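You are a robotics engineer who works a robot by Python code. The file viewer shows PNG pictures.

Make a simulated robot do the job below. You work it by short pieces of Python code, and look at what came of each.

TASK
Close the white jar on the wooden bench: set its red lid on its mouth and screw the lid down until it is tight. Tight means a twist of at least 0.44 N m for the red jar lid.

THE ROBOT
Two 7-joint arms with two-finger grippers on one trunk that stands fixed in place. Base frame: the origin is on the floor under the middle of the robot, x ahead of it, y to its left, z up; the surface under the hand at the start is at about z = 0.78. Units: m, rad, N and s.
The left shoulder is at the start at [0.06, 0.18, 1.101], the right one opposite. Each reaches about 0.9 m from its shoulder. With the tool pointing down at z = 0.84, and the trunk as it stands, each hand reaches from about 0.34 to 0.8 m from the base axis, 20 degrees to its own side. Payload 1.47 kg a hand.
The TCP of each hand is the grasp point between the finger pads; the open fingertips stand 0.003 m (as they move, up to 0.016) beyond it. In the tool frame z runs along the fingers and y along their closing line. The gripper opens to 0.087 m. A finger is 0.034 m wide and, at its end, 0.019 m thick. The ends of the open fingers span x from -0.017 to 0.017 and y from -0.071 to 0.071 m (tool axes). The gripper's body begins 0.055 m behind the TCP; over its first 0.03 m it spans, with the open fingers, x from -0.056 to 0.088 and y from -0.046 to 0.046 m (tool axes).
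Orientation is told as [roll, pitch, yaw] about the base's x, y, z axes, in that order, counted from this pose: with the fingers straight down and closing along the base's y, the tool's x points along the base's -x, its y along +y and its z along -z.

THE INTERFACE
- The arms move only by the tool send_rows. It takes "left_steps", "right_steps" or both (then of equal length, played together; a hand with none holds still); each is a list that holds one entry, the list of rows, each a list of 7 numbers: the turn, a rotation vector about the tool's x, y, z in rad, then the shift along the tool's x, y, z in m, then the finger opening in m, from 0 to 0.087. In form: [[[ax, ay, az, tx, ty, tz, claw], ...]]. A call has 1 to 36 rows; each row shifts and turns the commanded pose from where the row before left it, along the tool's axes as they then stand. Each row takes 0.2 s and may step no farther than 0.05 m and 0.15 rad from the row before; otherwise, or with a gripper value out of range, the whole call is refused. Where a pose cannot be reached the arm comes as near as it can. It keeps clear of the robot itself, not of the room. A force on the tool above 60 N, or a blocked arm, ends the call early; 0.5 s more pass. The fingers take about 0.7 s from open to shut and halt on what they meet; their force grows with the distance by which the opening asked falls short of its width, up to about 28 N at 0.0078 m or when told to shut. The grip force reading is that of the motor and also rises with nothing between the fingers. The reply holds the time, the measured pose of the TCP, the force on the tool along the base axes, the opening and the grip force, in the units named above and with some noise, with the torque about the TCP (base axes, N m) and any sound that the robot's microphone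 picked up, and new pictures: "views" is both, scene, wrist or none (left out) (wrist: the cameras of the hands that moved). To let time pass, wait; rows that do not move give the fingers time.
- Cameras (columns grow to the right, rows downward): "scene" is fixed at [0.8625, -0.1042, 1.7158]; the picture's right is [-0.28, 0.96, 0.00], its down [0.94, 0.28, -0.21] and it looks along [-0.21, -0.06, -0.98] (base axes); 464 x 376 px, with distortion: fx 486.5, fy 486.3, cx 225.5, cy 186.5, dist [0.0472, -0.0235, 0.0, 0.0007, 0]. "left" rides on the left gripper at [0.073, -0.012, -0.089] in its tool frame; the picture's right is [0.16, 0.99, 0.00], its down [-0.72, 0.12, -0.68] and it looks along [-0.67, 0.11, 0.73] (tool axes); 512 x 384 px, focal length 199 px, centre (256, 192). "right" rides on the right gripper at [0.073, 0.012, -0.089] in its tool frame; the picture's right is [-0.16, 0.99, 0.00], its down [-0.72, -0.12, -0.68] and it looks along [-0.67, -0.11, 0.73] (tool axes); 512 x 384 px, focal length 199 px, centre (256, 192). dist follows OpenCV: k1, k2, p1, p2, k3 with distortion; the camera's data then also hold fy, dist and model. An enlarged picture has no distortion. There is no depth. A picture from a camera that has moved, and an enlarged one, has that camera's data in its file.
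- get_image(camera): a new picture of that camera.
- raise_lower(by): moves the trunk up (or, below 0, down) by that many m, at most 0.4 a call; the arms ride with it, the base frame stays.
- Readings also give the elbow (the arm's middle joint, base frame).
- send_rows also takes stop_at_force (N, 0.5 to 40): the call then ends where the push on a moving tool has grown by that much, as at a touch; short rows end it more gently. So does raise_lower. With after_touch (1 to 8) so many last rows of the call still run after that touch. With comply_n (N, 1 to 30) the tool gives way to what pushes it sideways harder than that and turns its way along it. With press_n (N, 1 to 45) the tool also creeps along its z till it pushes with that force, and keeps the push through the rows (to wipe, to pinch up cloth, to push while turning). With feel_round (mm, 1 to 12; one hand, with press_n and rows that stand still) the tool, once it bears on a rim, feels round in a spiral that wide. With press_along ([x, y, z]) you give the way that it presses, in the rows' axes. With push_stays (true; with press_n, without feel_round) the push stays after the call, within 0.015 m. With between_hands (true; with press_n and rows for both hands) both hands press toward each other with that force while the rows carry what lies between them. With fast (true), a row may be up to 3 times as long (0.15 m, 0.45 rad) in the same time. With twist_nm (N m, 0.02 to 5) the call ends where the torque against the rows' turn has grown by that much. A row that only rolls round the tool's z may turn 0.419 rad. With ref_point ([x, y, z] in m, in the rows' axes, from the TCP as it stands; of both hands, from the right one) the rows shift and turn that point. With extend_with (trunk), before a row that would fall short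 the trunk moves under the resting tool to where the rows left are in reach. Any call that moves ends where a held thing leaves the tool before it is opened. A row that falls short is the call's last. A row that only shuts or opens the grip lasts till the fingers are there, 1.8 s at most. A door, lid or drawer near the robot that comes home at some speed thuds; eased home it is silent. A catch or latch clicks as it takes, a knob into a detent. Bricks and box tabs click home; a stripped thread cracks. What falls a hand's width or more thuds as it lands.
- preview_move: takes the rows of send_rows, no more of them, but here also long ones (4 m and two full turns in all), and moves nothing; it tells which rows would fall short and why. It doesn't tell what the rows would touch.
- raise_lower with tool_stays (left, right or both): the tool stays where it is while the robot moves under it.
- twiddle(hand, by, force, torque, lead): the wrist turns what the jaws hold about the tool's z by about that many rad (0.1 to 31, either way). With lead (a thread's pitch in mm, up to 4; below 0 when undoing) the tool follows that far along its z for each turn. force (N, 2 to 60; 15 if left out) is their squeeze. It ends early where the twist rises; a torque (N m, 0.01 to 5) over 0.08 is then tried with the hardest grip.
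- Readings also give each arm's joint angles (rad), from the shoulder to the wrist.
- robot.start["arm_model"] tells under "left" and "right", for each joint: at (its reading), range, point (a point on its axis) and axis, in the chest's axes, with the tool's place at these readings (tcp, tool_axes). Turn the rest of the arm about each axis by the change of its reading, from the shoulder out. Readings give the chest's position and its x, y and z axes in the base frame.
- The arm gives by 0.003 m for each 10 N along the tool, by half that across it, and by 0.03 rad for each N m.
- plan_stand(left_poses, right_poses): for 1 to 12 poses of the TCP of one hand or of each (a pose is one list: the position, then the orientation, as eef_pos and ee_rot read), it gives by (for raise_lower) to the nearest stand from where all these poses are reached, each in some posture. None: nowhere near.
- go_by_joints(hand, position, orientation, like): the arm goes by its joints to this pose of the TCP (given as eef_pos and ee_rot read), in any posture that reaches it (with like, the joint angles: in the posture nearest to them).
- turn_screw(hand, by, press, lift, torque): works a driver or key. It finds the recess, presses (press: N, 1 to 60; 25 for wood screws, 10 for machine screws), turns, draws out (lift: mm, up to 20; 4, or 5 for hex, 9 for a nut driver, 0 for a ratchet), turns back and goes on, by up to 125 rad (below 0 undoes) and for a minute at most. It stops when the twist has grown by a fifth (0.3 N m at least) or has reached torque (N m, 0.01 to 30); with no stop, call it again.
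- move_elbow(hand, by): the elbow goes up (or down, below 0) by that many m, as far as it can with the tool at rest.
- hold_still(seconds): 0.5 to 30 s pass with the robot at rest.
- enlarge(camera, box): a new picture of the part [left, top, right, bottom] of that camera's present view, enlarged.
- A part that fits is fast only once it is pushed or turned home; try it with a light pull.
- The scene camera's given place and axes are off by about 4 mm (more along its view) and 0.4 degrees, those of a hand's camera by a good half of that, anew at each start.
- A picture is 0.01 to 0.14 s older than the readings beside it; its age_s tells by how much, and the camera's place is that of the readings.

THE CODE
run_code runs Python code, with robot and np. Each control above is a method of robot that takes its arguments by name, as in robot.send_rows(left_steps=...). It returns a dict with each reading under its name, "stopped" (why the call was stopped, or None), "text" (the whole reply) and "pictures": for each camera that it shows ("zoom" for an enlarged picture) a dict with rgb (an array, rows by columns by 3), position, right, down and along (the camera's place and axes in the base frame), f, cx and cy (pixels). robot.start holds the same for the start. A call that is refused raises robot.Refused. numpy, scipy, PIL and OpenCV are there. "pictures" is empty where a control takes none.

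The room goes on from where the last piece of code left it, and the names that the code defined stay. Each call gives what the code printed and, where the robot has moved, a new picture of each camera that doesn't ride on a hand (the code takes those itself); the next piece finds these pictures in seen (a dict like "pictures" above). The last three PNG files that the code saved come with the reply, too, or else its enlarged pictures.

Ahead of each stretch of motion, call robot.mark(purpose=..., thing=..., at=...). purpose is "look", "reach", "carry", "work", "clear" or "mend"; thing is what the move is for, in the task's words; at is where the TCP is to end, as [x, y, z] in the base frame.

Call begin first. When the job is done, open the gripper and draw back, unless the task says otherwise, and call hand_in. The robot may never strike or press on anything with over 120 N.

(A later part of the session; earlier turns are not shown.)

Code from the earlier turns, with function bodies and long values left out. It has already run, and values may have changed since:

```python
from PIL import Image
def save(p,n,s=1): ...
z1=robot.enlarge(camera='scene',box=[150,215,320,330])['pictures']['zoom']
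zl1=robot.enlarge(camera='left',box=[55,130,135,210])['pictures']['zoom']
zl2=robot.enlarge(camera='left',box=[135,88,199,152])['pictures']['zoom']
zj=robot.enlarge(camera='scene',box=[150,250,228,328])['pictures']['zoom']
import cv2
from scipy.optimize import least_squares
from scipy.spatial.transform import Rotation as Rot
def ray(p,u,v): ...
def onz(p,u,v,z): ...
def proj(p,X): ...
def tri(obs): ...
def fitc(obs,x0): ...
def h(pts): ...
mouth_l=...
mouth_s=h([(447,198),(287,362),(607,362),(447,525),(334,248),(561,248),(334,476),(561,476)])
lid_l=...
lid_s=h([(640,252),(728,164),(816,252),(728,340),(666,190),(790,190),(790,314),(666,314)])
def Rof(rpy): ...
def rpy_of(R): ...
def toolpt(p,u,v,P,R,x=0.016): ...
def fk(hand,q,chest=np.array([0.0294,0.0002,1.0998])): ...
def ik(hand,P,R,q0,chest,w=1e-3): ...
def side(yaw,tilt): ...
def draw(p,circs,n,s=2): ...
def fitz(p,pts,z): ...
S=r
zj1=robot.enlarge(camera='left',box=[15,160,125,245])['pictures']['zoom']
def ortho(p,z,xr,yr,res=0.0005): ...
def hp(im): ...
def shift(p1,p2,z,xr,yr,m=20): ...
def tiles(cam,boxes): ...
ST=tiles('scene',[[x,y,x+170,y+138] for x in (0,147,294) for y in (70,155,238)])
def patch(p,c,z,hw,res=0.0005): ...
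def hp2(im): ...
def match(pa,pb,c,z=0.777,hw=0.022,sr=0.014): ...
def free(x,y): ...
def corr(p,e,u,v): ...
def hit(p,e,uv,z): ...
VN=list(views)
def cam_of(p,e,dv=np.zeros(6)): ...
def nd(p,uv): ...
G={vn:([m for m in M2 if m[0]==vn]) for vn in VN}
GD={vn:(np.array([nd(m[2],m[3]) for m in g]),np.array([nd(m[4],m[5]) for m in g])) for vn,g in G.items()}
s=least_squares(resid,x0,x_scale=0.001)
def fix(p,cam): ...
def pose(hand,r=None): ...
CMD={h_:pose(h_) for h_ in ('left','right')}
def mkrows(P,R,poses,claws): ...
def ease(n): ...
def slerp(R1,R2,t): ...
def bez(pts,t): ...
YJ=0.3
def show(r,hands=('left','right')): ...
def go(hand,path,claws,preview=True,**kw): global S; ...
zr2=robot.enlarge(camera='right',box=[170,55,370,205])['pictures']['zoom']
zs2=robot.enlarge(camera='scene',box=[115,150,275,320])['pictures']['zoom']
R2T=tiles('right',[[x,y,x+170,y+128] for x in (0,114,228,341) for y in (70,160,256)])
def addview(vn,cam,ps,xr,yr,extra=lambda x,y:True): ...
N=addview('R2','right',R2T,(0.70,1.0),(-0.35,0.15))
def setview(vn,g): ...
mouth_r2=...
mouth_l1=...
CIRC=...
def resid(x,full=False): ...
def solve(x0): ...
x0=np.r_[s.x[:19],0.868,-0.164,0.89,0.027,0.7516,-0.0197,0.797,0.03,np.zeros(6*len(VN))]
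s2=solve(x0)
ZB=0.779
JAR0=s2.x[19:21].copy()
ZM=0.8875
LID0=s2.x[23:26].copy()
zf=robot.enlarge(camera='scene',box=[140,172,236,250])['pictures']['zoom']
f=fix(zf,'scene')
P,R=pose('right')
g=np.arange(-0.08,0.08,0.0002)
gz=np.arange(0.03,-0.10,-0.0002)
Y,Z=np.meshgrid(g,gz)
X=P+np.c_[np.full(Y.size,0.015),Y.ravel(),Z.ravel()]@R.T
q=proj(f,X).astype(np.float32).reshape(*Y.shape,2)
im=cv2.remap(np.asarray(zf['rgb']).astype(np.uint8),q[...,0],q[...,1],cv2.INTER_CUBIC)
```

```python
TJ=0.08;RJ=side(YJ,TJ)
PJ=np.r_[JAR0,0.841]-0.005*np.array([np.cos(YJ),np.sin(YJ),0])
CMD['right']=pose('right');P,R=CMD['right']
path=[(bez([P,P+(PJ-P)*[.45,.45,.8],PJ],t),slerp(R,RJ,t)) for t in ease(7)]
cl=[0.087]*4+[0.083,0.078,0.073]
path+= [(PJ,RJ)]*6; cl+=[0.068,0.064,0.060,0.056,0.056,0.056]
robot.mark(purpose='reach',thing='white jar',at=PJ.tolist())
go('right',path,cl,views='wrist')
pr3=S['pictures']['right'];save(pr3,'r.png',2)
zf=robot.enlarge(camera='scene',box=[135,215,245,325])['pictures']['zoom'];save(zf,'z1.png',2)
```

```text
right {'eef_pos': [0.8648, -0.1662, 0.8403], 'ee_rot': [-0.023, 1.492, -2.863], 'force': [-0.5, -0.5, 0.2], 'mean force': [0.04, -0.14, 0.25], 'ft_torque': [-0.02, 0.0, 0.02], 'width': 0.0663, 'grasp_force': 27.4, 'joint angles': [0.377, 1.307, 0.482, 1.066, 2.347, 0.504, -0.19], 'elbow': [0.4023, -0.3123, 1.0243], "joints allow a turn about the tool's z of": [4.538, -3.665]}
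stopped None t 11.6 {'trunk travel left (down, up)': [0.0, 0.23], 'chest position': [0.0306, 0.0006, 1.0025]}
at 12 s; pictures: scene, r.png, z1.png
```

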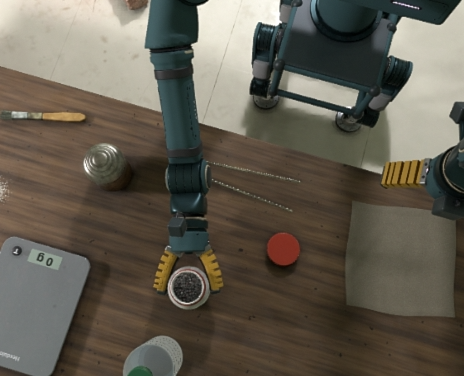

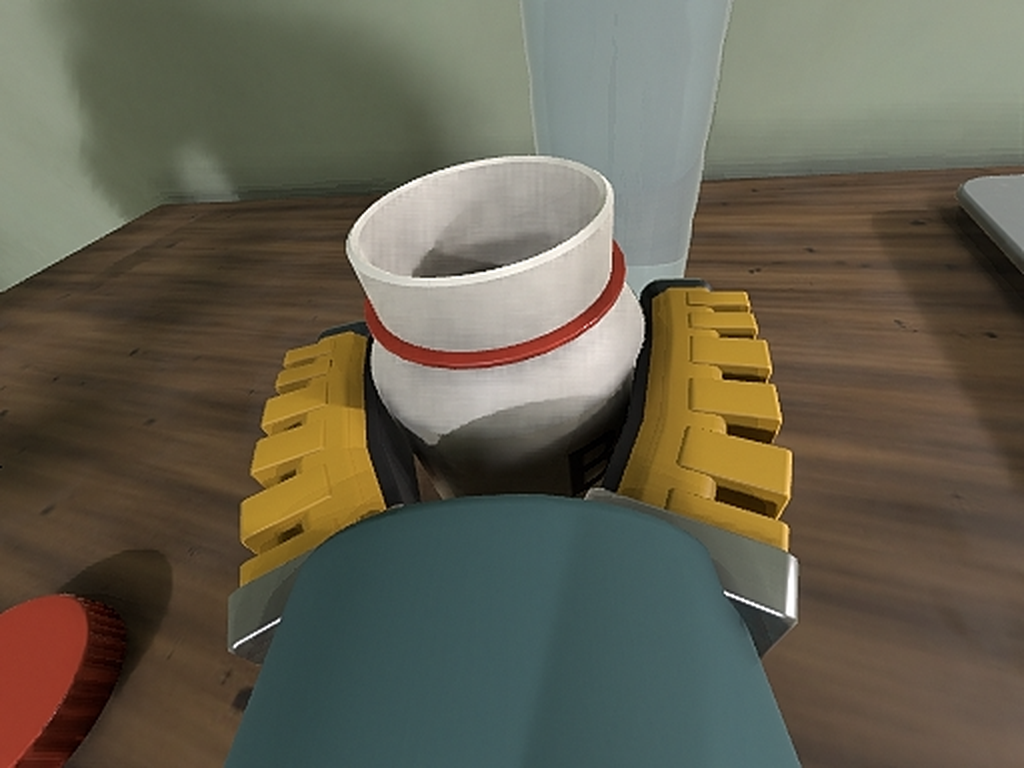

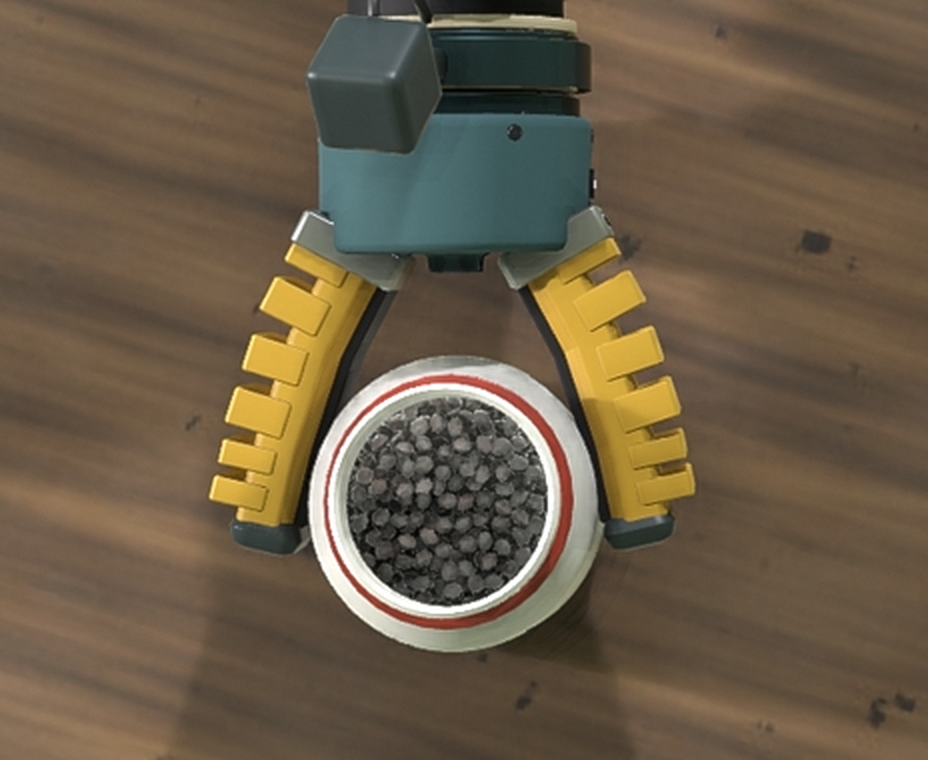

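```python
CMD['left']=pose('left');P,R=CMD['left']
for yaw in (-0.28,0.0):
  for pit in (-0.1,-0.14,-0.18,-0.22,-0.26,-0.3):
    RL=Rof([0,pit,yaw]);PL=np.r_[LID0[:2],0.789]-0.009*RL[:,2]
    path=[(bez([P,PL+[-0.02,0.02,0.12],PL],t),slerp(R,RL,min(1,t*1.3))) for t in ease(14)]
    print(yaw,pit,robot.preview_move(left_steps=[mkrows(P,R,path,0.075)])['text'][:260])
f=fix(zf,'scene');P,R=pose('right')
X=P+np.c_[np.full(Y.size,0.015),Y.ravel(),Z.ravel()]@R.T
q=proj(f,X).astype(np.float32).reshape(*Y.shape,2)
im=cv2.remap(np.asarray(zf['rgb']).astype(np.uint8),q[...,0],q[...,1],cv2.INTER_CUBIC)
for k in range(0,800,50): cv2.line(im,(k,0),(k,650),(0,0,255) if k==400 else (120,120,255),1)
for k in range(0,650,50): cv2.line(im,(0,k),(800,k),(0,0,255) if k==150 else (120,120,255),1)
Image.fromarray(im).save('o.png')
```

```text
-0.28 -0.1 every row is in reach
-0.28 -0.14 every row is in reach
-0.28 -0.18 every row is in reach
-0.28 -0.22 every row is in reach
-0.28 -0.26 every row is in reach
-0.28 -0.3 every row is in reach
0.0 -0.1 every row is in reach
0.0 -0.14 every row is in reach
0.0 -0.18 every row is in reach
0.0 -0.22 every row is in reach
0.0 -0.26 every row is in reach
0.0 -0.3 every row is in reach
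at 12 s; pictures: scene, o.png
```

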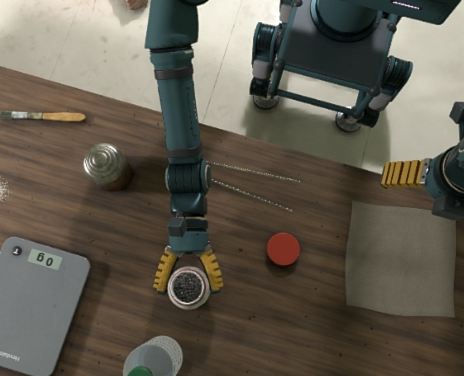

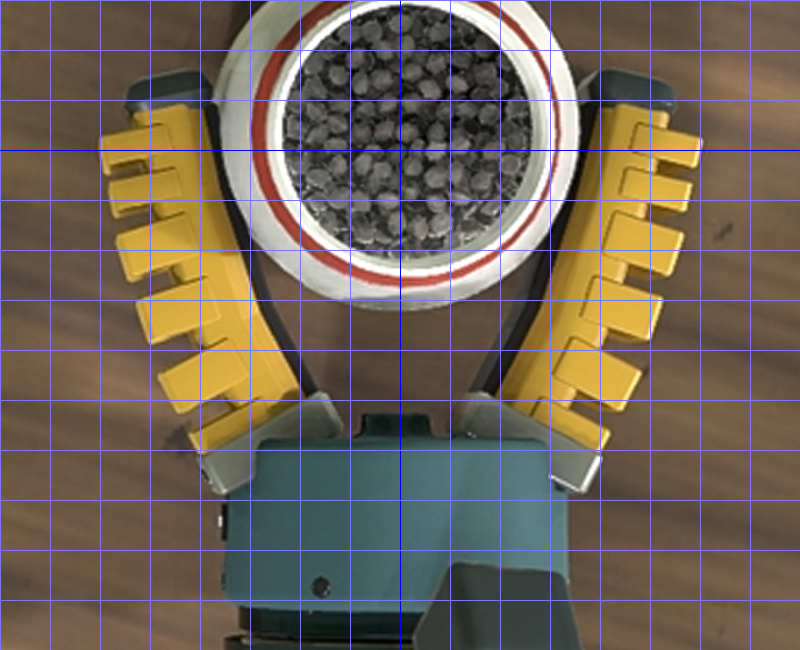

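```python
P,R=CMD['left'];ch=np.array(S['chest position'])
for yaw in (-0.28,):
  for pit in (0,-0.03,-0.06,-0.1,-0.14,-0.18):
    RL=Rof([0,pit,yaw]);PL=np.r_[LID0[:2],0.789]-0.009*RL[:,2]
    path=[(bez([P,PL+[-0.02,0.02,0.12],PL],t),slerp(R,RL,min(1,t*1.3))) for t in ease(14)]
    q,e=ik('left',PL,RL,np.array(S['left_joint angles']),ch)
    print(yaw,pit,q.round(2),round(e,4),robot.preview_move(left_steps=[mkrows(P,R,path,0.075)])['text'][:400])
```

```text
-0.28 0 [-0.27  1.58 -0.12  0.21 -0.22  1.38  0.03] 0.0707 left hand would fall short: row 11, 12, 13 (row 11: the arm is stretched; short by 0.01 m and 0.0 rad; no clear posture reaches the last pose from here; it does with the tool turned by [-0.14, -0.506, 0.0] rad about the base axes; with extend_with the robot looks for a place from which the rows are in reach)
-0.28 -0.03 [-0.27  1.58 -0.12  0.21 -0.22  1.38  0.02] 0.0429 left hand would fall short: row 12, 13 (row 12: the arm is stretched; short by 0.01 m and 0.0 rad; no clear posture reaches the last pose from here; it does with the tool turned by [0.244, -0.454, 0.017] rad about the base axes; with extend_with the robot looks for a place from which the rows are in reach)
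-0.28 -0.06 [-0.27  1.58 -0.07  0.21 -0.27  1.37  0.03] 0.015 left hand would fall short: row 14 (row 14: the arm is stretched; short by 0.011 m and 0.0 rad; no clear posture reaches the last pose from here; it does with the tool turned by [0.244, -0.454, 0.017] rad about the base axes; with extend_with the robot looks for a place from which the rows are in reach)
-0.28 -0.1 [-0.26  1.47  0.01  0.45 -0.37  1.23  0.08] 0.0 every row is in reach
-0.28 -0.14 [-0.25  1.4   0.01  0.6  -0.39  1.12  0.12] 0.0 every row is in reach
-0.28 -0.18 [-0.25  1.35  0.01  0.7  -0.4   1.03  0.14] 0.0 every row is in reach
at 12 s; pictures: scene
```

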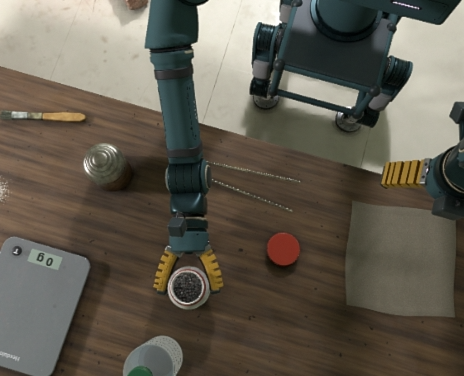

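```python
LEAN=0.14;YL=-0.28
RL=Rof([0,-LEAN,YL]);PL=np.r_[LID0[:2],0.789]-0.008*RL[:,2]
PLpre=PL-0.035*RL[:,2]
path=[(bez([P,PL+[-0.03,0.02,0.13],PLpre],t),slerp(R,RL,t)) for t in ease(11)]
robot.mark(purpose='reach',thing='red lid',at=PL.tolist())
go('left',path,list(np.linspace(0.085,0.068,6))+[0.068]*5,views='wrist')
pl3=S['pictures']['left'];save(pl3,'l.png',2)
pr4=robot.get_image(camera='right')['pictures']['right']; save(pr4,'r.png',2)
zl3=robot.enlarge(camera='left',box=[156,70,356,220])['pictures']['zoom']
draw(fix(zl3,'left'),[(*LID0,0.0303),(*LID0[:2],ZB,0.0305)],'d1.png')
```

```text
left {'eef_pos': [0.7472, -0.0168, 0.8337], 'ee_rot': [-0.002, -0.142, -0.276], 'force': [-0.8, 0.4, -0.8], 'ft_torque': [0.02, 0.02, 0.03], 'width': 0.0692, 'grasp_force': 2.4, 'joint angles': [-0.265, 1.33, 0.024, 0.635, -0.393, 1.154, 0.127], 'elbow': [0.4117, 0.1055, 1.0835], "joints allow a turn about the tool's z of": [3.316, -3.142]}
stopped None t 14.3 {'trunk travel left (down, up)': [0.0, 0.23], 'chest position': [0.0305, 0.0006, 1.0026]}
at 14 s; pictures: scene, l.png, r.png, d1.png
```

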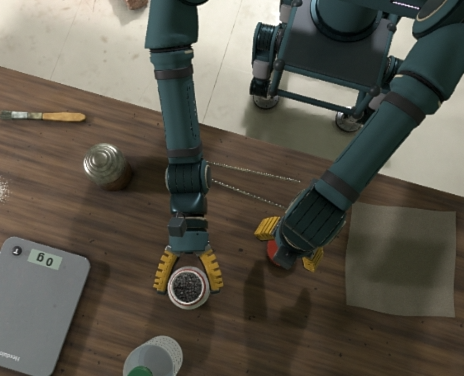

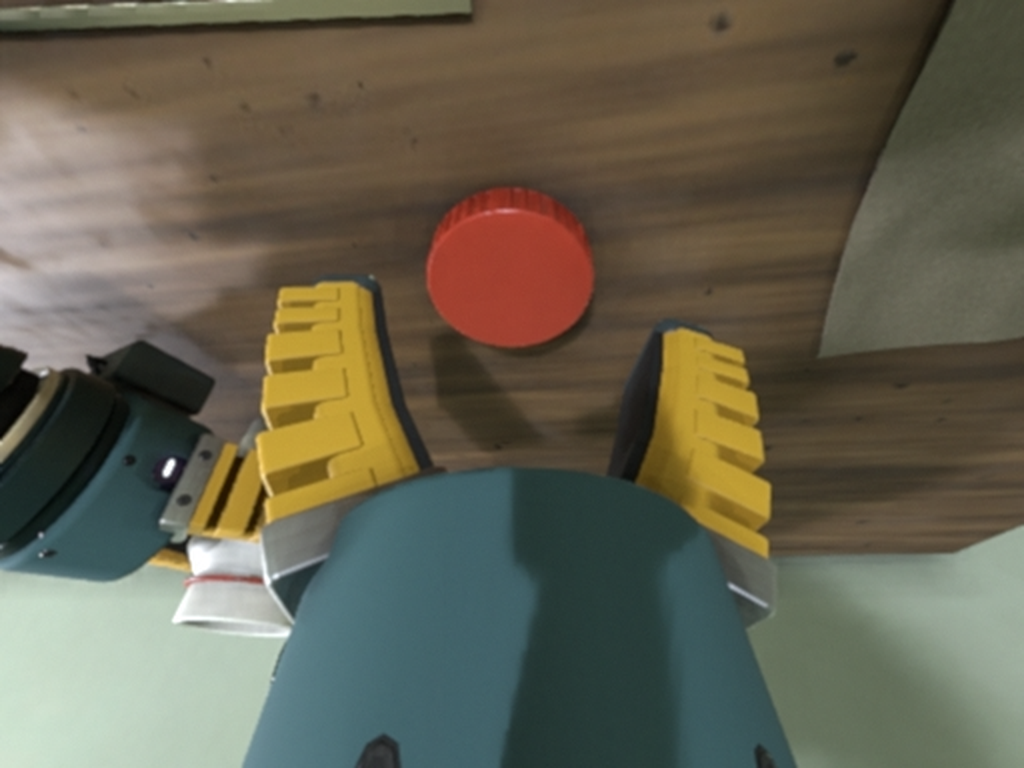

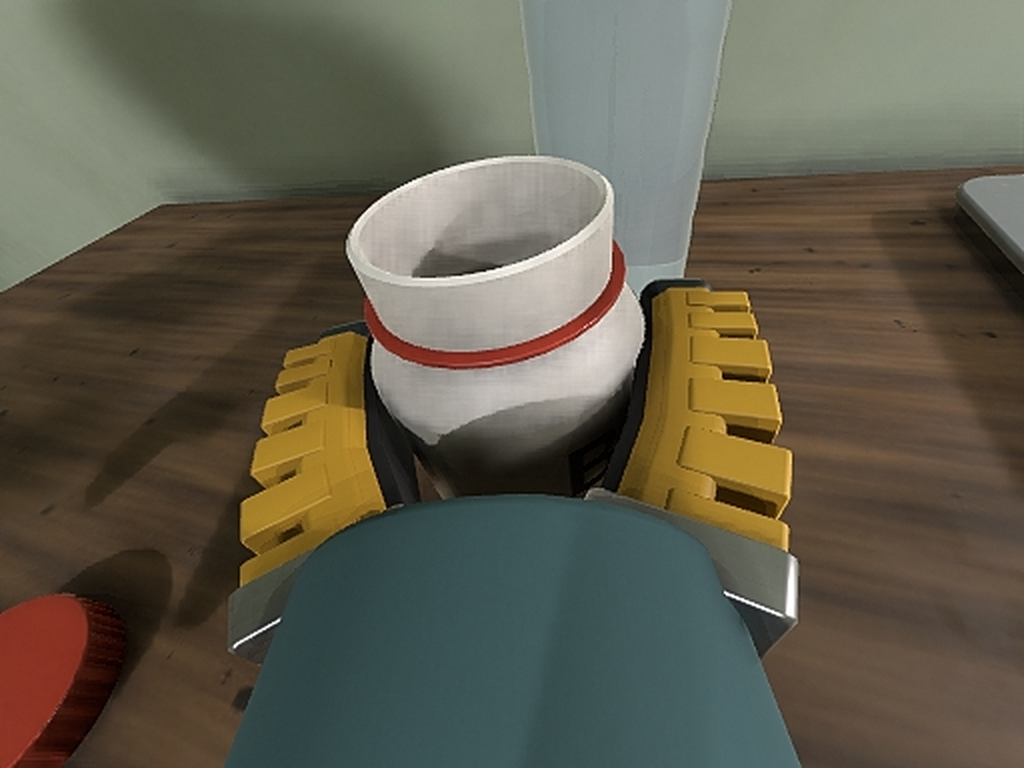

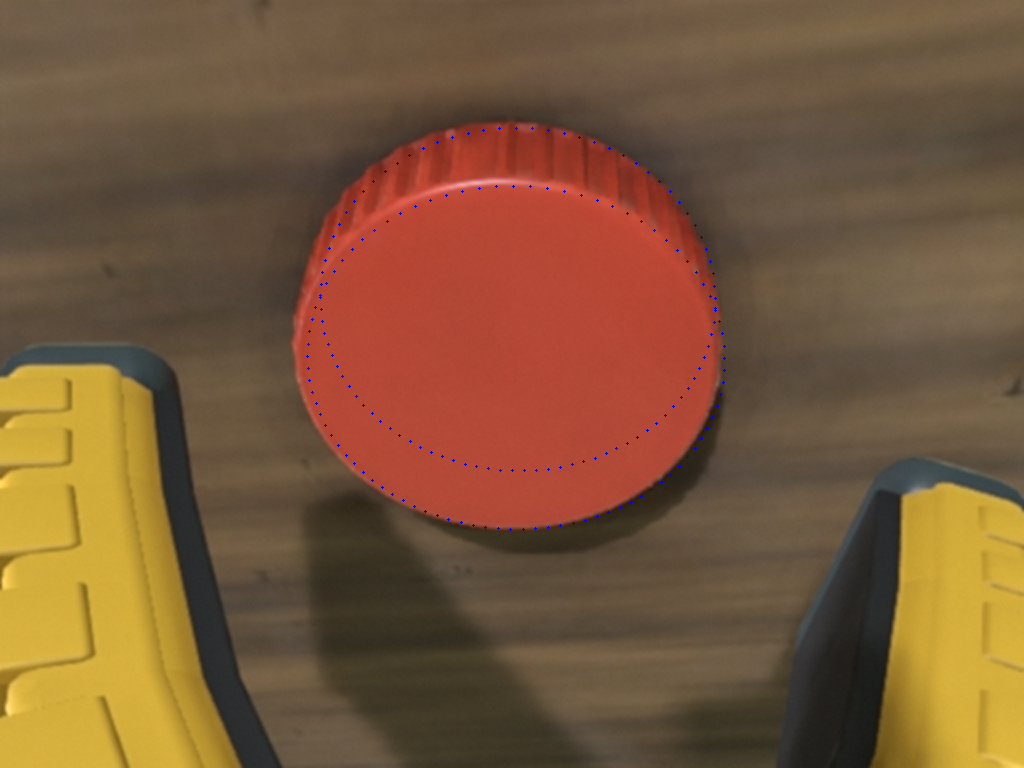

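```python
L3T=tiles('left',[[x,y,x+200,y+150] for x in (0,156,311) for y in (0,70)])
N=addview('L3','left',L3T,(0.66,0.9),(-0.2,0.15));print(len(N));setview('L3',N)
lid_l3=h([(296,355),(312,285),(360,228),(430,192),(500,180),(580,187),(650,222),(705,280),(722,350),(705,430),(650,488),(580,519),(510,528),(430,515),(360,475),(312,415)])
CIRC.append(('L3',zl3,lid_l3,1))
s3=solve(np.r_[s2.x,np.zeros(6)])
EC={'scene':s3.x[1:7].copy(),'left':s3.x[7:13].copy(),'right':s3.x[13:19].copy()}
P,R=pose('left');f=fix(zl3,'left')
print('lid by near view',fitz(f,lid_l3,s3.x[25]))
for x in (0.012,0.016):
    print([np.round(toolpt(f,u/2,v/2,P,R,x),4).tolist() for u,v in [(178,385),(150,346),(875,480),(915,458)]])
draw(f,[(*s3.x[23:27],),(*s3.x[23:25],s3.x[0],0.0305)],'d1.png')
```

```text
8
zb 0.7802 S [ 0.0009  0.0027  0.0038  0.0039  0.0034 -0.0015] L [-0.0019  0.     -0.0043 -0.005   0.0024 -0.0007] R [ 0.0002 -0.0026  0.0024  0.002   0.0014 -0.0017] mouth [ 0.8683 -0.1649  0.8883  0.0273] lid [ 0.7507 -0.0195  0.7946  0.0304] 0.92
views [[ 0.0001  0.     -0.0011 -0.0002  0.0002  0.0001]
 [-0.0005 -0.      0.0001 -0.0003 -0.0006  0.0002]
 [ 0.0006  0.0005  0.0006  0.0007 -0.0009  0.0007]
 [-0.0004 -0.0007 -0.0001  0.0016 -0.0002 -0.0008]
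 [-0.0002  0.0001 -0.0004 -0.0021  0.0012 -0.0002]
 [ 0.0003  0.      0.0008 -0.0001  0.0007 -0.0004]]
sd [0.001  0.001  0.0013 0.0012 0.001  0.001  0.0009 0.0007 0.0006 0.0012
 0.0013 0.0011 0.001  0.0004 0.0003 0.0012 0.0007 0.0007 0.0009 0.0009
 0.0004 0.0009 0.0001 0.0009 0.0005 0.001  0.0001]
lid by near view (array([ 0.75027529, -0.01993016,  0.03055244]), np.float64(0.00019327092029059815))
[[0.012, -0.0417, 0.0094], [0.012, -0.0467, 0.017], [0.012, 0.0415, 0.0098], [0.012, 0.0487, 0.0163]]
[[0.016, -0.0399, 0.003], [0.016, -0.0446, 0.0102], [0.016, 0.0381, 0.0034], [0.016, 0.0448, 0.0094]]
at 14 s; pictures: d1.png
```

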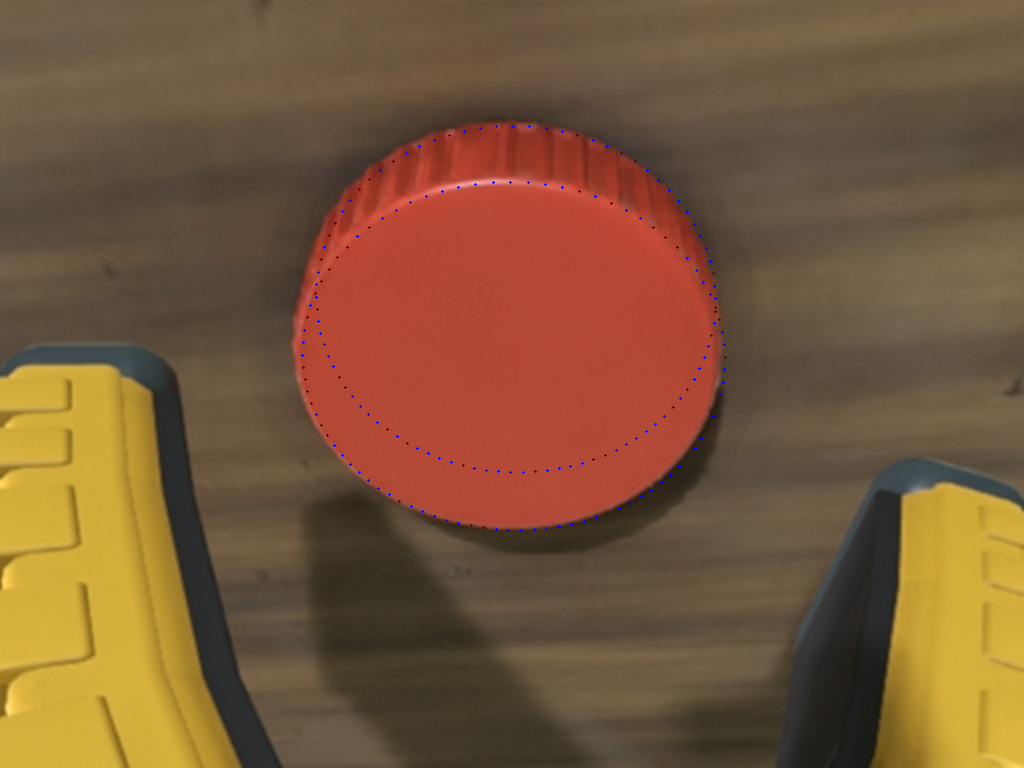

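```python
ZB=0.780;ZM=0.8883;JAR0=s3.x[19:21].copy();LID0=np.array([0.7504,-0.0199,0.7946])
PL=np.r_[LID0[:2],0.790]-0.0088*RL[:,2];print(PL)
CMD['left']=pose('left');P,R=CMD['left']
path=[(P+(PL-P)*t,slerp(R,RL,t)) for t in (0.2,0.45,0.7,0.88,1.0)]
robot.mark(purpose='reach',thing='red lid',at=PL.tolist())
go('left',path,0.068,stop_at_force=6)
if not S['stopped']:
    go('left',[(PL,RL)]*6,[0.063,0.058,0.053,0.046,0.046,0.046],views='wrist')
    pl4=S['pictures']['left'];save(pl4,'l.png',2)
    pr4=robot.get_image(camera='right')['pictures']['right']; save(pr4,'r.png',2)
```

```text
[ 0.74921984 -0.01956064  0.7987139 ]
left {'eef_pos': [0.7475, -0.0198, 0.797], 'ee_rot': [-0.001, -0.141, -0.285], 'force': [0.9, 0.9, 0.3], 'ft_torque': [-0.02, 0.0, -0.02], 'width': 0.0692, 'grasp_force': 3.2, 'joint angles': [-0.251, 1.389, 0.021, 0.621, -0.394, 1.108, 0.12], 'elbow': [0.4109, 0.1077, 1.0629], "joints allow a turn about the tool's z of": [3.142, -3.142]}
stopped None t 16.1 {'trunk travel left (down, up)': [0.0, 0.23], 'chest position': [0.0306, 0.0006, 1.0025]}
left {'eef_pos': [0.7477, -0.0194, 0.7995], 'ee_rot': [0.0, -0.139, -0.285], 'force': [0.1, -0.6, 1.7], 'mean force': [0.03, 0.05, 0.63], 'ft_torque': [0.02, -0.06, 0.03], 'width': 0.0525, 'grasp_force': 20.1, 'joint angles': [-0.253, 1.386, 0.019, 0.621, -0.394, 1.11, 0.12], 'elbow': [0.415, 0.1042, 1.0596], "joints allow a turn about the tool's z of": [3.142, -3.142]}
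stopped None t 18.6 {'trunk travel left (down, up)': [0.0, 0.23], 'chest position': [0.0305, 0.0006, 1.0025]}
at 19 s; pictures: scene, l.png, r.png
```

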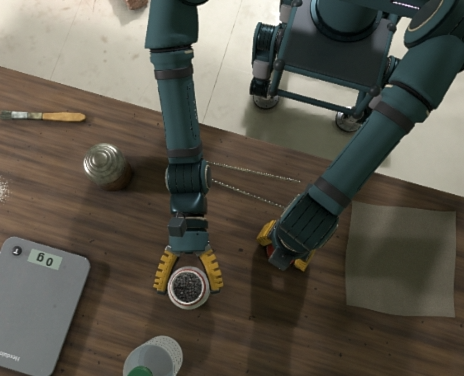

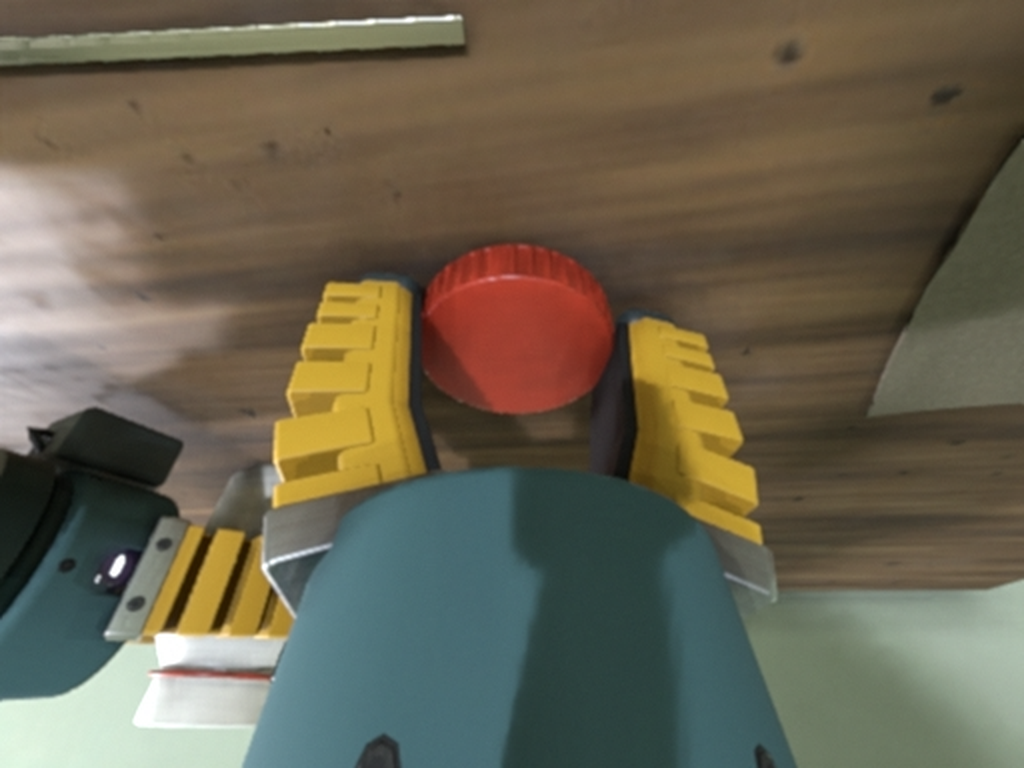

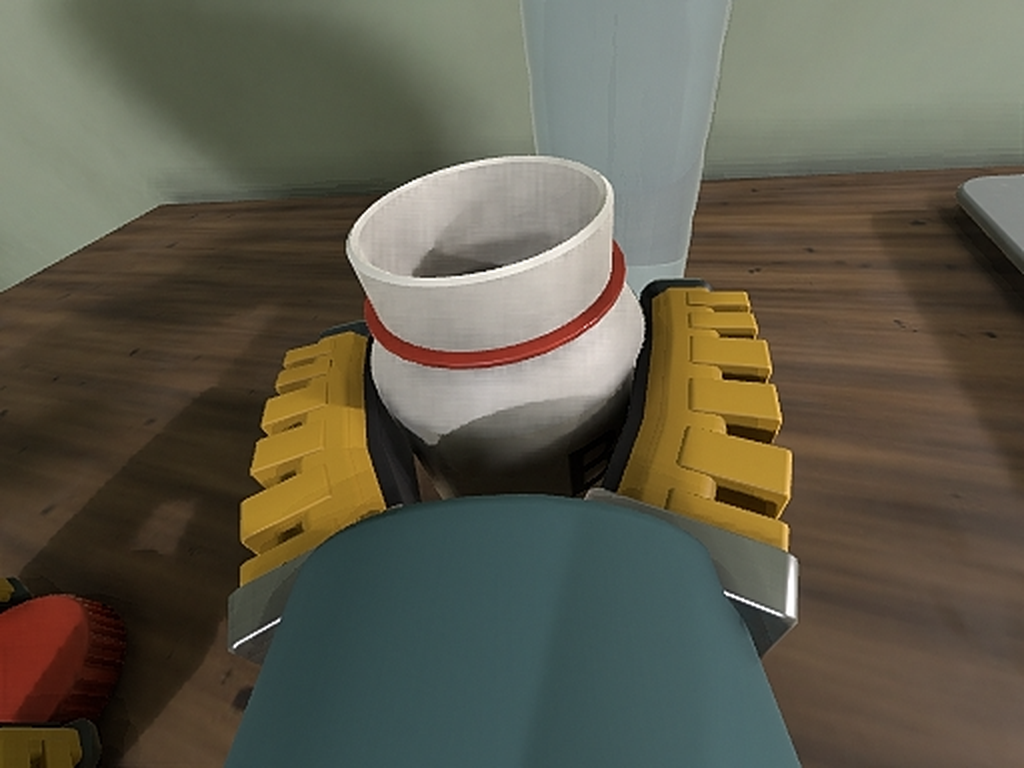

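```python
from scipy.spatial import cKDTree
def box(xr,yr,zr,st=0.005):
    g=[np.linspace(a,b,max(2,int(np.ceil(abs(b-a)/st))+1)) for a,b in (xr,yr,zr)]
    return np.array(np.meshgrid(*g)).reshape(3,-1).T
def cyl(r,z0,z1,st=0.005):
    return np.array([[r*np.cos(a),r*np.sin(a),z] for a in np.arange(0,6.283,st/r) for z in np.arange(z0,z1+1e-6,st)])
def hand_cloud(hand,outer=0.06):
    sg=1 if hand=='right' else -1
    cam=box((0.055,0.107),sorted((sg*-0.008,sg*0.034)),(-0.125,-0.075))
    fing=np.vstack([box((-.017,.017),sorted((s_*(outer-0.025),s_*outer)),(-0.03,0.015)) for s_ in(1,-1)]+[box((-.017,.017),sorted((s_*0.02,s_*0.052)),(-0.06,-0.03)) for s_ in(1,-1)])
    return np.vstack([cam,fing,cyl(0.04,-0.23,-0.055),box((-.056,-.03),(-.02,.02),(-.1,-.06))])
CL,CR=hand_cloud('left',0.058),hand_cloud('right',0.061)
def gap(pl_,pr_):
    return cKDTree(pl_[0]+CL@pl_[1].T).query(pr_[0]+CR@pr_[1].T)[0].min()
W=np.array([0.703,0.035]);YW=0.85
PRm,RRm=pose('right');PLm,RLm=pose('left')
CMD['right']=(PRm,RRm);CMD['left']=(PLm,RLm)
Rz=lambda a:Rot.from_rotvec([0,0,a]).as_matrix()
jar_off=PRm-np.r_[JAR0,PRm[2]]
n=22;pathR=[];pathL=[]
LIDC_tool=RLm.T@(LID0-PLm);LIDAX_tool=RLm.T@np.array([0,0,-1.]);print(LIDC_tool,LIDAX_tool)
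RL_pick=RLm.copy();PR_pick=PRm.copy();RR_pick=RRm.copy()
PLw=np.r_[W,0.932]-RLm@LIDC_tool
for k,t in enumerate(ease(n)):
    tt=np.clip((k+1-2)/(n-3),0,1);tt=tt*tt*(3-2*tt)*0.7+0.3*tt
    c=JAR0+(W-JAR0)*tt;Rq=Rz((YW-YJ)*tt)
    lift=np.interp(k+1,[0,1,2,4,n-4,n],[0,0.003,0.008,0.015,0.015,0.005])
    pathR.append((np.r_[c,PRm[2]+lift]+Rq@jar_off,Rq@RRm))
    tl=min(1,(k+1)/12);tl=tl*tl*(3-2*tl)*0.7+0.3*tl
    pathL.append((bez([PLm,PLm+[-0.005,0.002,0.08],PLw+[0.01,-0.01,0.005],PLw],tl),RLm))
print([round(gap(a,b),3) for a,b in zip(pathL,pathR)])
rowsR=mkrows(PRm,RRm,pathR,0.05);rowsL=mkrows(PLm,RLm,pathL,0.046)
print(robot.preview_move(left_steps=[rowsL],right_steps=[rowsR])['text'])
print('mean force now',S['right_force'])
# clearance while turning at the jar
prw=(pathR[-1][0]-[0,0,0.005],pathR[-1][1])
for a in np.arange(0.8,-3.2,-0.4):
    Rq=Rz(a)@RLm; Rv=Rof([0,0,YL+a])
    print(round(a,1),round(gap((np.r_[W,0.891]-Rq@LIDC_tool,Rq),prw),3),round(gap((np.r_[W,0.891],Rv),prw),3))
```

```text
[-0.00202641  0.00027929  0.00523122] [0.13855283 0.         0.99035504]
[np.float64(0.073), np.float64(0.074), np.float64(0.071), np.float64(0.069), np.float64(0.069), np.float64(0.069), np.float64(0.071), np.float64(0.072), np.float64(0.07), np.float64(0.066), np.float64(0.059), np.float64(0.052), np.float64(0.047), np.float64(0.039), np.float64(0.033), np.float64(0.027), np.float64(0.02), np.float64(0.014), np.float64(0.009), np.float64(0.008), np.float64(0.008), np.float64(0.008)]
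every row is in reach
mean force now [0.8, -1.0, 0.2]
0.8 0.001 0.01
0.4 0.008 0.007
0.0 0.001 0.002
-0.4 0.002 0.002
-0.8 0.001 0.002
-1.2 0.009 0.004
-1.6 0.021 0.011
-2.0 0.023 0.014
-2.4 0.021 0.011
-2.8 0.009 0.004
at 19 s; pictures: scene
```

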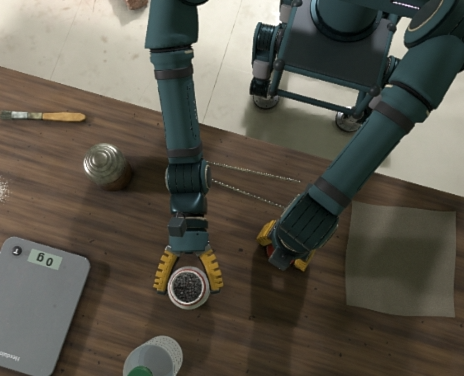

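```python
zg=robot.enlarge(camera='left',box=[0,180,200,384])['pictures']['zoom']
f=fix(zg,'left');P,R=pose('right')
gz=np.arange(-0.16,0.04,0.00025);gx=np.arange(0.11,-0.08,-0.00025)
Zg,Xg=np.meshgrid(gz,gx)
X=P+np.c_[Xg.ravel(),np.full(Xg.size,0.0),Zg.ravel()]@R.T
q=proj(f,X).astype(np.float32).reshape(*Zg.shape,2)
im=cv2.remap(np.asarray(zg['rgb']).astype(np.uint8),q[...,0],q[...,1],cv2.INTER_CUBIC)
for k in range(0,800,40): cv2.line(im,(k,0),(k,760),(0,0,255) if k==640 else (120,120,255),1)
for k in range(0,760,40): cv2.line(im,(0,k),(800,k),(0,0,255) if k==440 else (120,120,255),1)
Image.fromarray(im).save('o.png')
zf2=robot.enlarge(camera='scene',box=[150,195,230,275])['pictures']['zoom'];f=fix(zf2,'scene')
X=P+np.c_[np.full(Y.size,0.09),Y.ravel(),Z.ravel()-0.05]@R.T
q=proj(f,X).astype(np.float32).reshape(*Y.shape,2)
im=cv2.remap(np.asarray(zf2['rgb']).astype(np.uint8),q[...,0],q[...,1],cv2.INTER_CUBIC)
for k in range(0,800,50): cv2.line(im,(k,0),(k,650),(0,0,255) if k==400 else (120,120,255),1)
for k in range(0,650,50): cv2.line(im,(0,k),(800,k),(0,0,255) if k==150 else (120,120,255),1)
Image.fromarray(im).save('o2.png')
```

```text
at 19 s; pictures: o.png, o2.png
```

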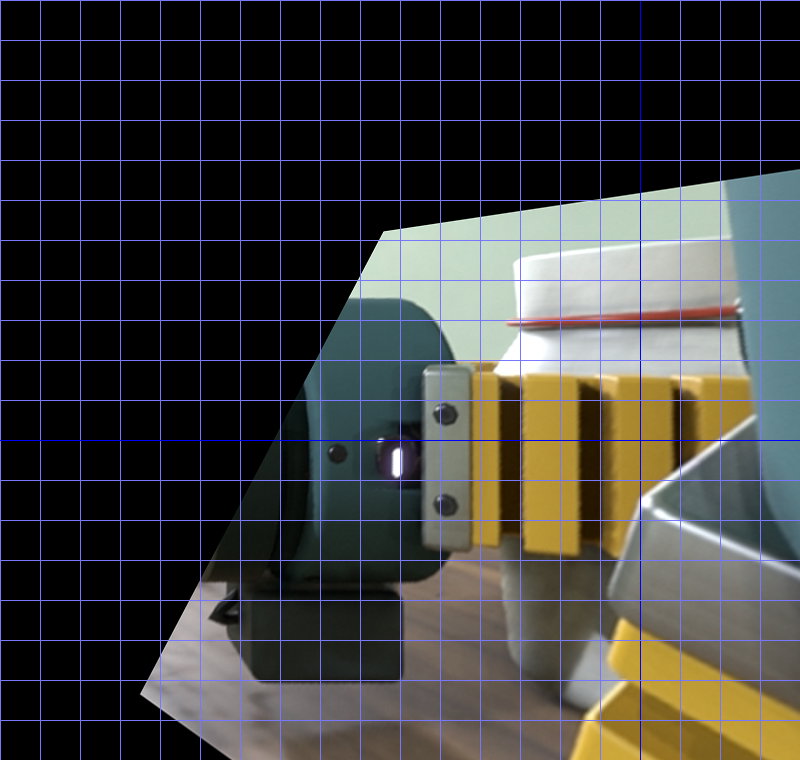

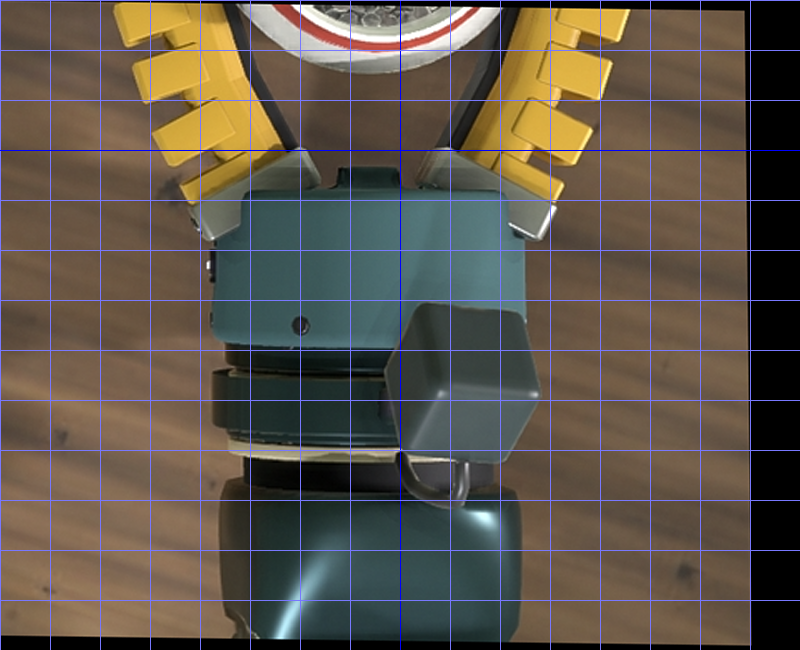

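```python
def hand_cloud(hand,outer=0.054):
    sg=1 if hand=='right' else -1
    cam=box((0.058,0.099),sorted((sg*-0.004,sg*0.029)),(-0.114,-0.078),0.004)
    fing=np.vstack([box((-.017,.017),sorted((s_*(outer-0.024),s_*outer)),(-0.03,0.003),0.004) for s_ in(1,-1)]+[box((-.015,.015),sorted((s_*(outer-0.024),s_*(outer-0.004))),(0.003,0.015),0.004) for s_ in(1,-1)]+[box((-.017,.017),sorted((s_*0.02,s_*0.05)),(-0.06,-0.03),0.004) for s_ in(1,-1)])
    return np.vstack([cam,fing,cyl(0.035,-0.23,-0.058,0.004),box((-.056,-.03),(-.02,.02),(-.1,-.062),0.004)])
CL,CR=hand_cloud('left',0.054),hand_cloud('right',0.060)
for a in np.arange(0.6,-3.0,-0.3):
    Rq=Rz(a)@RLm; Rv=Rof([0,0,YL+a])
    print(round(a,1),round(gap((np.r_[W,0.891]-Rq@LIDC_tool,Rq),prw),3),round(gap((np.r_[W,0.891],Rv),prw),3))
RLw=Rz(0.3)@RLm;PLw=np.r_[W,0.930]-RLw@LIDC_tool
pathL=[]
for k in range(n):
    tl=min(1,(k+1)/14);tl=tl*tl*(3-2*tl)*0.7+0.3*tl
    pathL.append((bez([PLm,PLm+[-0.005,0.002,0.08],PLw+[0.01,-0.01,0.005],PLw],tl),slerp(RLm,RLw,tl**1.5)))
g_=[round(float(gap(a,b)),3) for a,b in zip(pathL,pathR)];print(g_)
rowsL=mkrows(PLm,RLm,pathL,0.046)
pv=robot.preview_move(left_steps=[rowsL],right_steps=[rowsR])['text'];print(pv)
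if 'every row' in pv and min(g_)>0.008:
    robot.mark(purpose='carry',thing='red lid and white jar',at=PLw.tolist())
    S=robot.send_rows(left_steps=[rowsL],right_steps=[rowsR],views='wrist');show(S)
    CMD['left']=pathL[-1];CMD['right']=pathR[-1]
    save(S['pictures']['left'],'l.png',2);save(S['pictures']['right'],'r.png',2)
```

```text
0.6 0.019 0.016
0.3 0.013 0.013
0.0 0.007 0.007
-0.3 0.007 0.007
-0.6 0.008 0.007
-0.9 0.009 0.008
-1.2 0.017 0.014
-1.5 0.021 0.016
-1.8 0.022 0.017
-2.1 0.023 0.017
-2.4 0.022 0.016
-2.7 0.02 0.016
[0.075, 0.077, 0.074, 0.07, 0.067, 0.063, 0.061, 0.058, 0.055, 0.052, 0.05, 0.048, 0.046, 0.042, 0.039, 0.032, 0.025, 0.021, 0.02, 0.019, 0.018, 0.019]
every row is in reach
left {'eef_pos': [0.7027, 0.0331, 0.9328], 'ee_rot': [0.0, -0.142, 0.015], 'force': [-0.9, 0.6, 0.0], 'ft_torque': [0.02, 0.0, 0.03], 'width': 0.0517, 'grasp_force': 19.2, 'joint angles': [-0.318, 0.969, -0.066, 1.047, -0.361, 1.11, 0.429], 'elbow': [0.3656, 0.1485, 1.1986], "joints allow a turn about the tool's z of": [3.665, -3.142]}
right {'eef_pos': [0.7013, 0.0338, 0.8466], 'ee_rot': [0.016, 1.49, -2.275], 'force': [0.2, 0.1, -3.0], 'ft_torque': [-0.01, 0.0, 0.01], 'width': 0.0663, 'grasp_force': 27.7, 'joint angles': [0.361, 1.196, 0.555, 1.618, 2.061, 0.602, -0.18], 'elbow': [0.3949, -0.3154, 1.0627], "joints allow a turn about the tool's z of": [4.538, -3.84]}
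stopped None t 23.4 {'trunk travel left (down, up)': [0.0, 0.23], 'chest position': [0.0298, 0.001, 1.0025]}
at 23 s; pictures: scene, l.png, r.png
```

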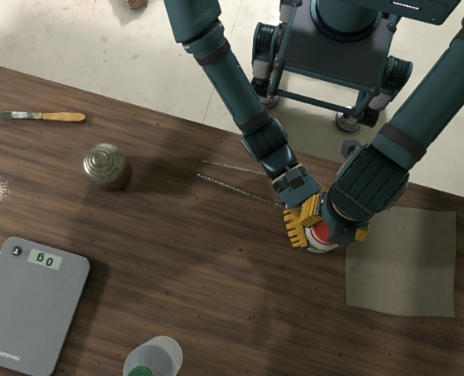

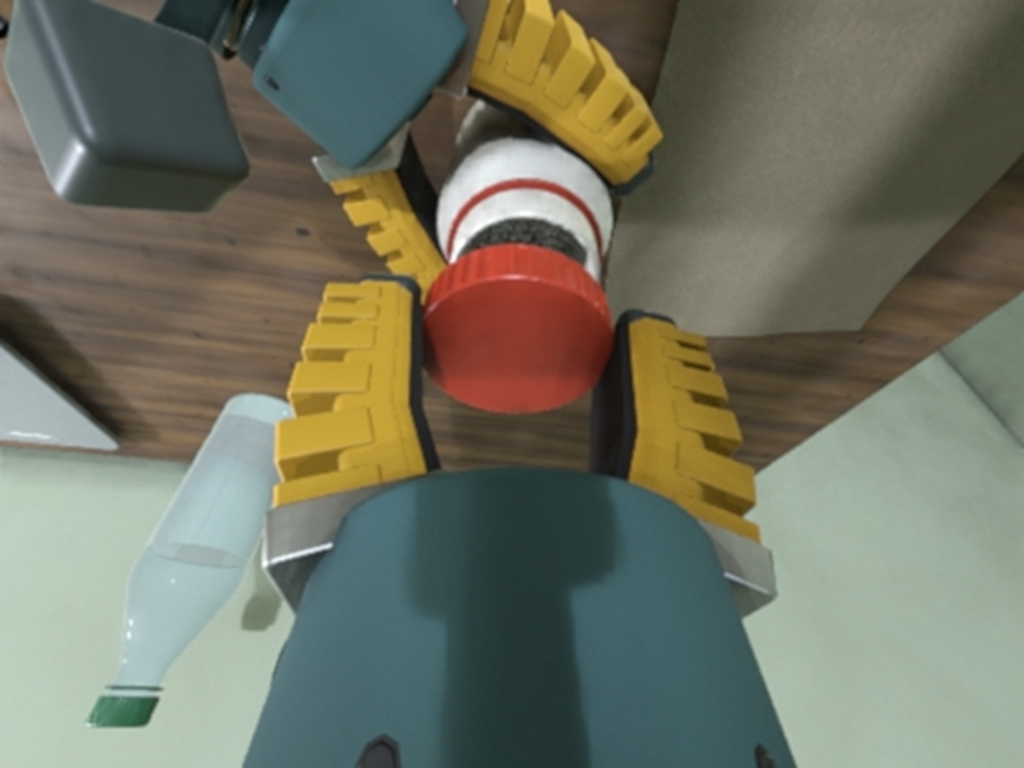

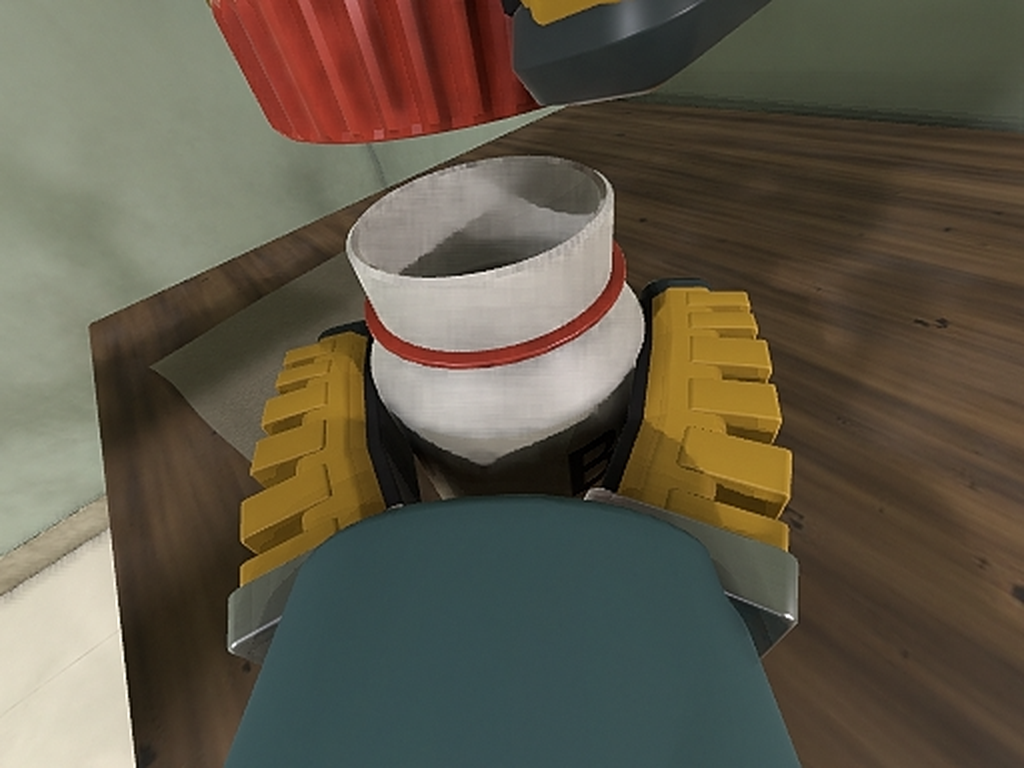

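```python
CMD['right']=pose('right');P,R=CMD['right']
robot.mark(purpose='carry',thing='white jar',at=[P[0],P[1],0.840])
go('right',[(P-[0,0,d],R) for d in (0.002,0.004,0.005,0.006,0.007,0.008,0.009)],0.05,stop_at_force=2.5)
print(S['text'])
zr5=robot.enlarge(camera='right',box=[90,0,350,195])['pictures']['zoom'];save(zr5,'r.png',2)
zl5=robot.enlarge(camera='left',box=[170,65,360,210])['pictures']['zoom'];save(zl5,'l.png',2)
```

```text
right {'eef_pos': [0.7028, 0.0334, 0.8419], 'ee_rot': [0.012, 1.491, -2.279], 'force': [0.9, -0.6, 0.6], 'ft_torque': [0.05, 0.01, 0.0], 'width': 0.0663, 'grasp_force': 27.5, 'joint angles': [0.361, 1.208, 0.552, 1.606, 2.051, 0.606, -0.175], 'elbow': [0.3968, -0.3129, 1.058], "joints allow a turn about the tool's z of": [4.538, -3.84]}
stopped stopped in row 6 (right hand): the force on the tool changed by as much as was asked; the commanded pose now lies on the row's line, as far along as the tool got t 25.1 {'trunk travel left (down, up)': [-0.001, 0.229], 'chest position': [0.0297, 0.0009, 1.0025], 'stopped in row 6 (right hand)': "the force on the tool changed by as much as was asked; the commanded pose now lies on the row's line, as far along as the tool got"}
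time: 25.1
left_eef_pos: [0.7026, 0.033, 0.9329]
left_ee_rot: [0.0, -0.144, 0.015]
left_force: [-0.7, -0.7, -0.2]
left_ft_torque: [0.02, -0.02, -0.02]
left_width: 0.0517
left_grasp_force: 19.3
left_joint angles: [-0.318, 0.969, -0.066, 1.047, -0.361, 1.11, 0.429]
left_elbow: [0.3656, 0.1485, 1.1986]
right_eef_pos: [0.7028, 0.0334, 0.8419]
right_ee_rot: [0.012, 1.491, -2.279]
right_force: [0.9, -0.6, 0.6]
right_ft_torque: [0.05, 0.01, 0.0]
right_width: 0.0663
right_grasp_force: 27.5
right_joint angles: [0.361, 1.208, 0.552, 1.606, 2.051, 0.606, -0.175]
right_elbow: [0.3968, -0.3129, 1.058]
right joints allow a turn about the tool's z of: [4.538, -3.84]
trunk travel left (down, up): [-0.001, 0.229]
chest position: [0.0297, 0.0009, 1.0025]
chest axes: [[1.0, 0.0, -0.0001], [0.0, 1.0, 0.0], [0.0001, 0.0, 1.0]]
stopped in row 6 (right hand): the force on the tool changed by as much as was asked; the commanded pose now lies on the row's line, as far along as the tool got
at 25 s; pictures: scene, r.png, l.png
```

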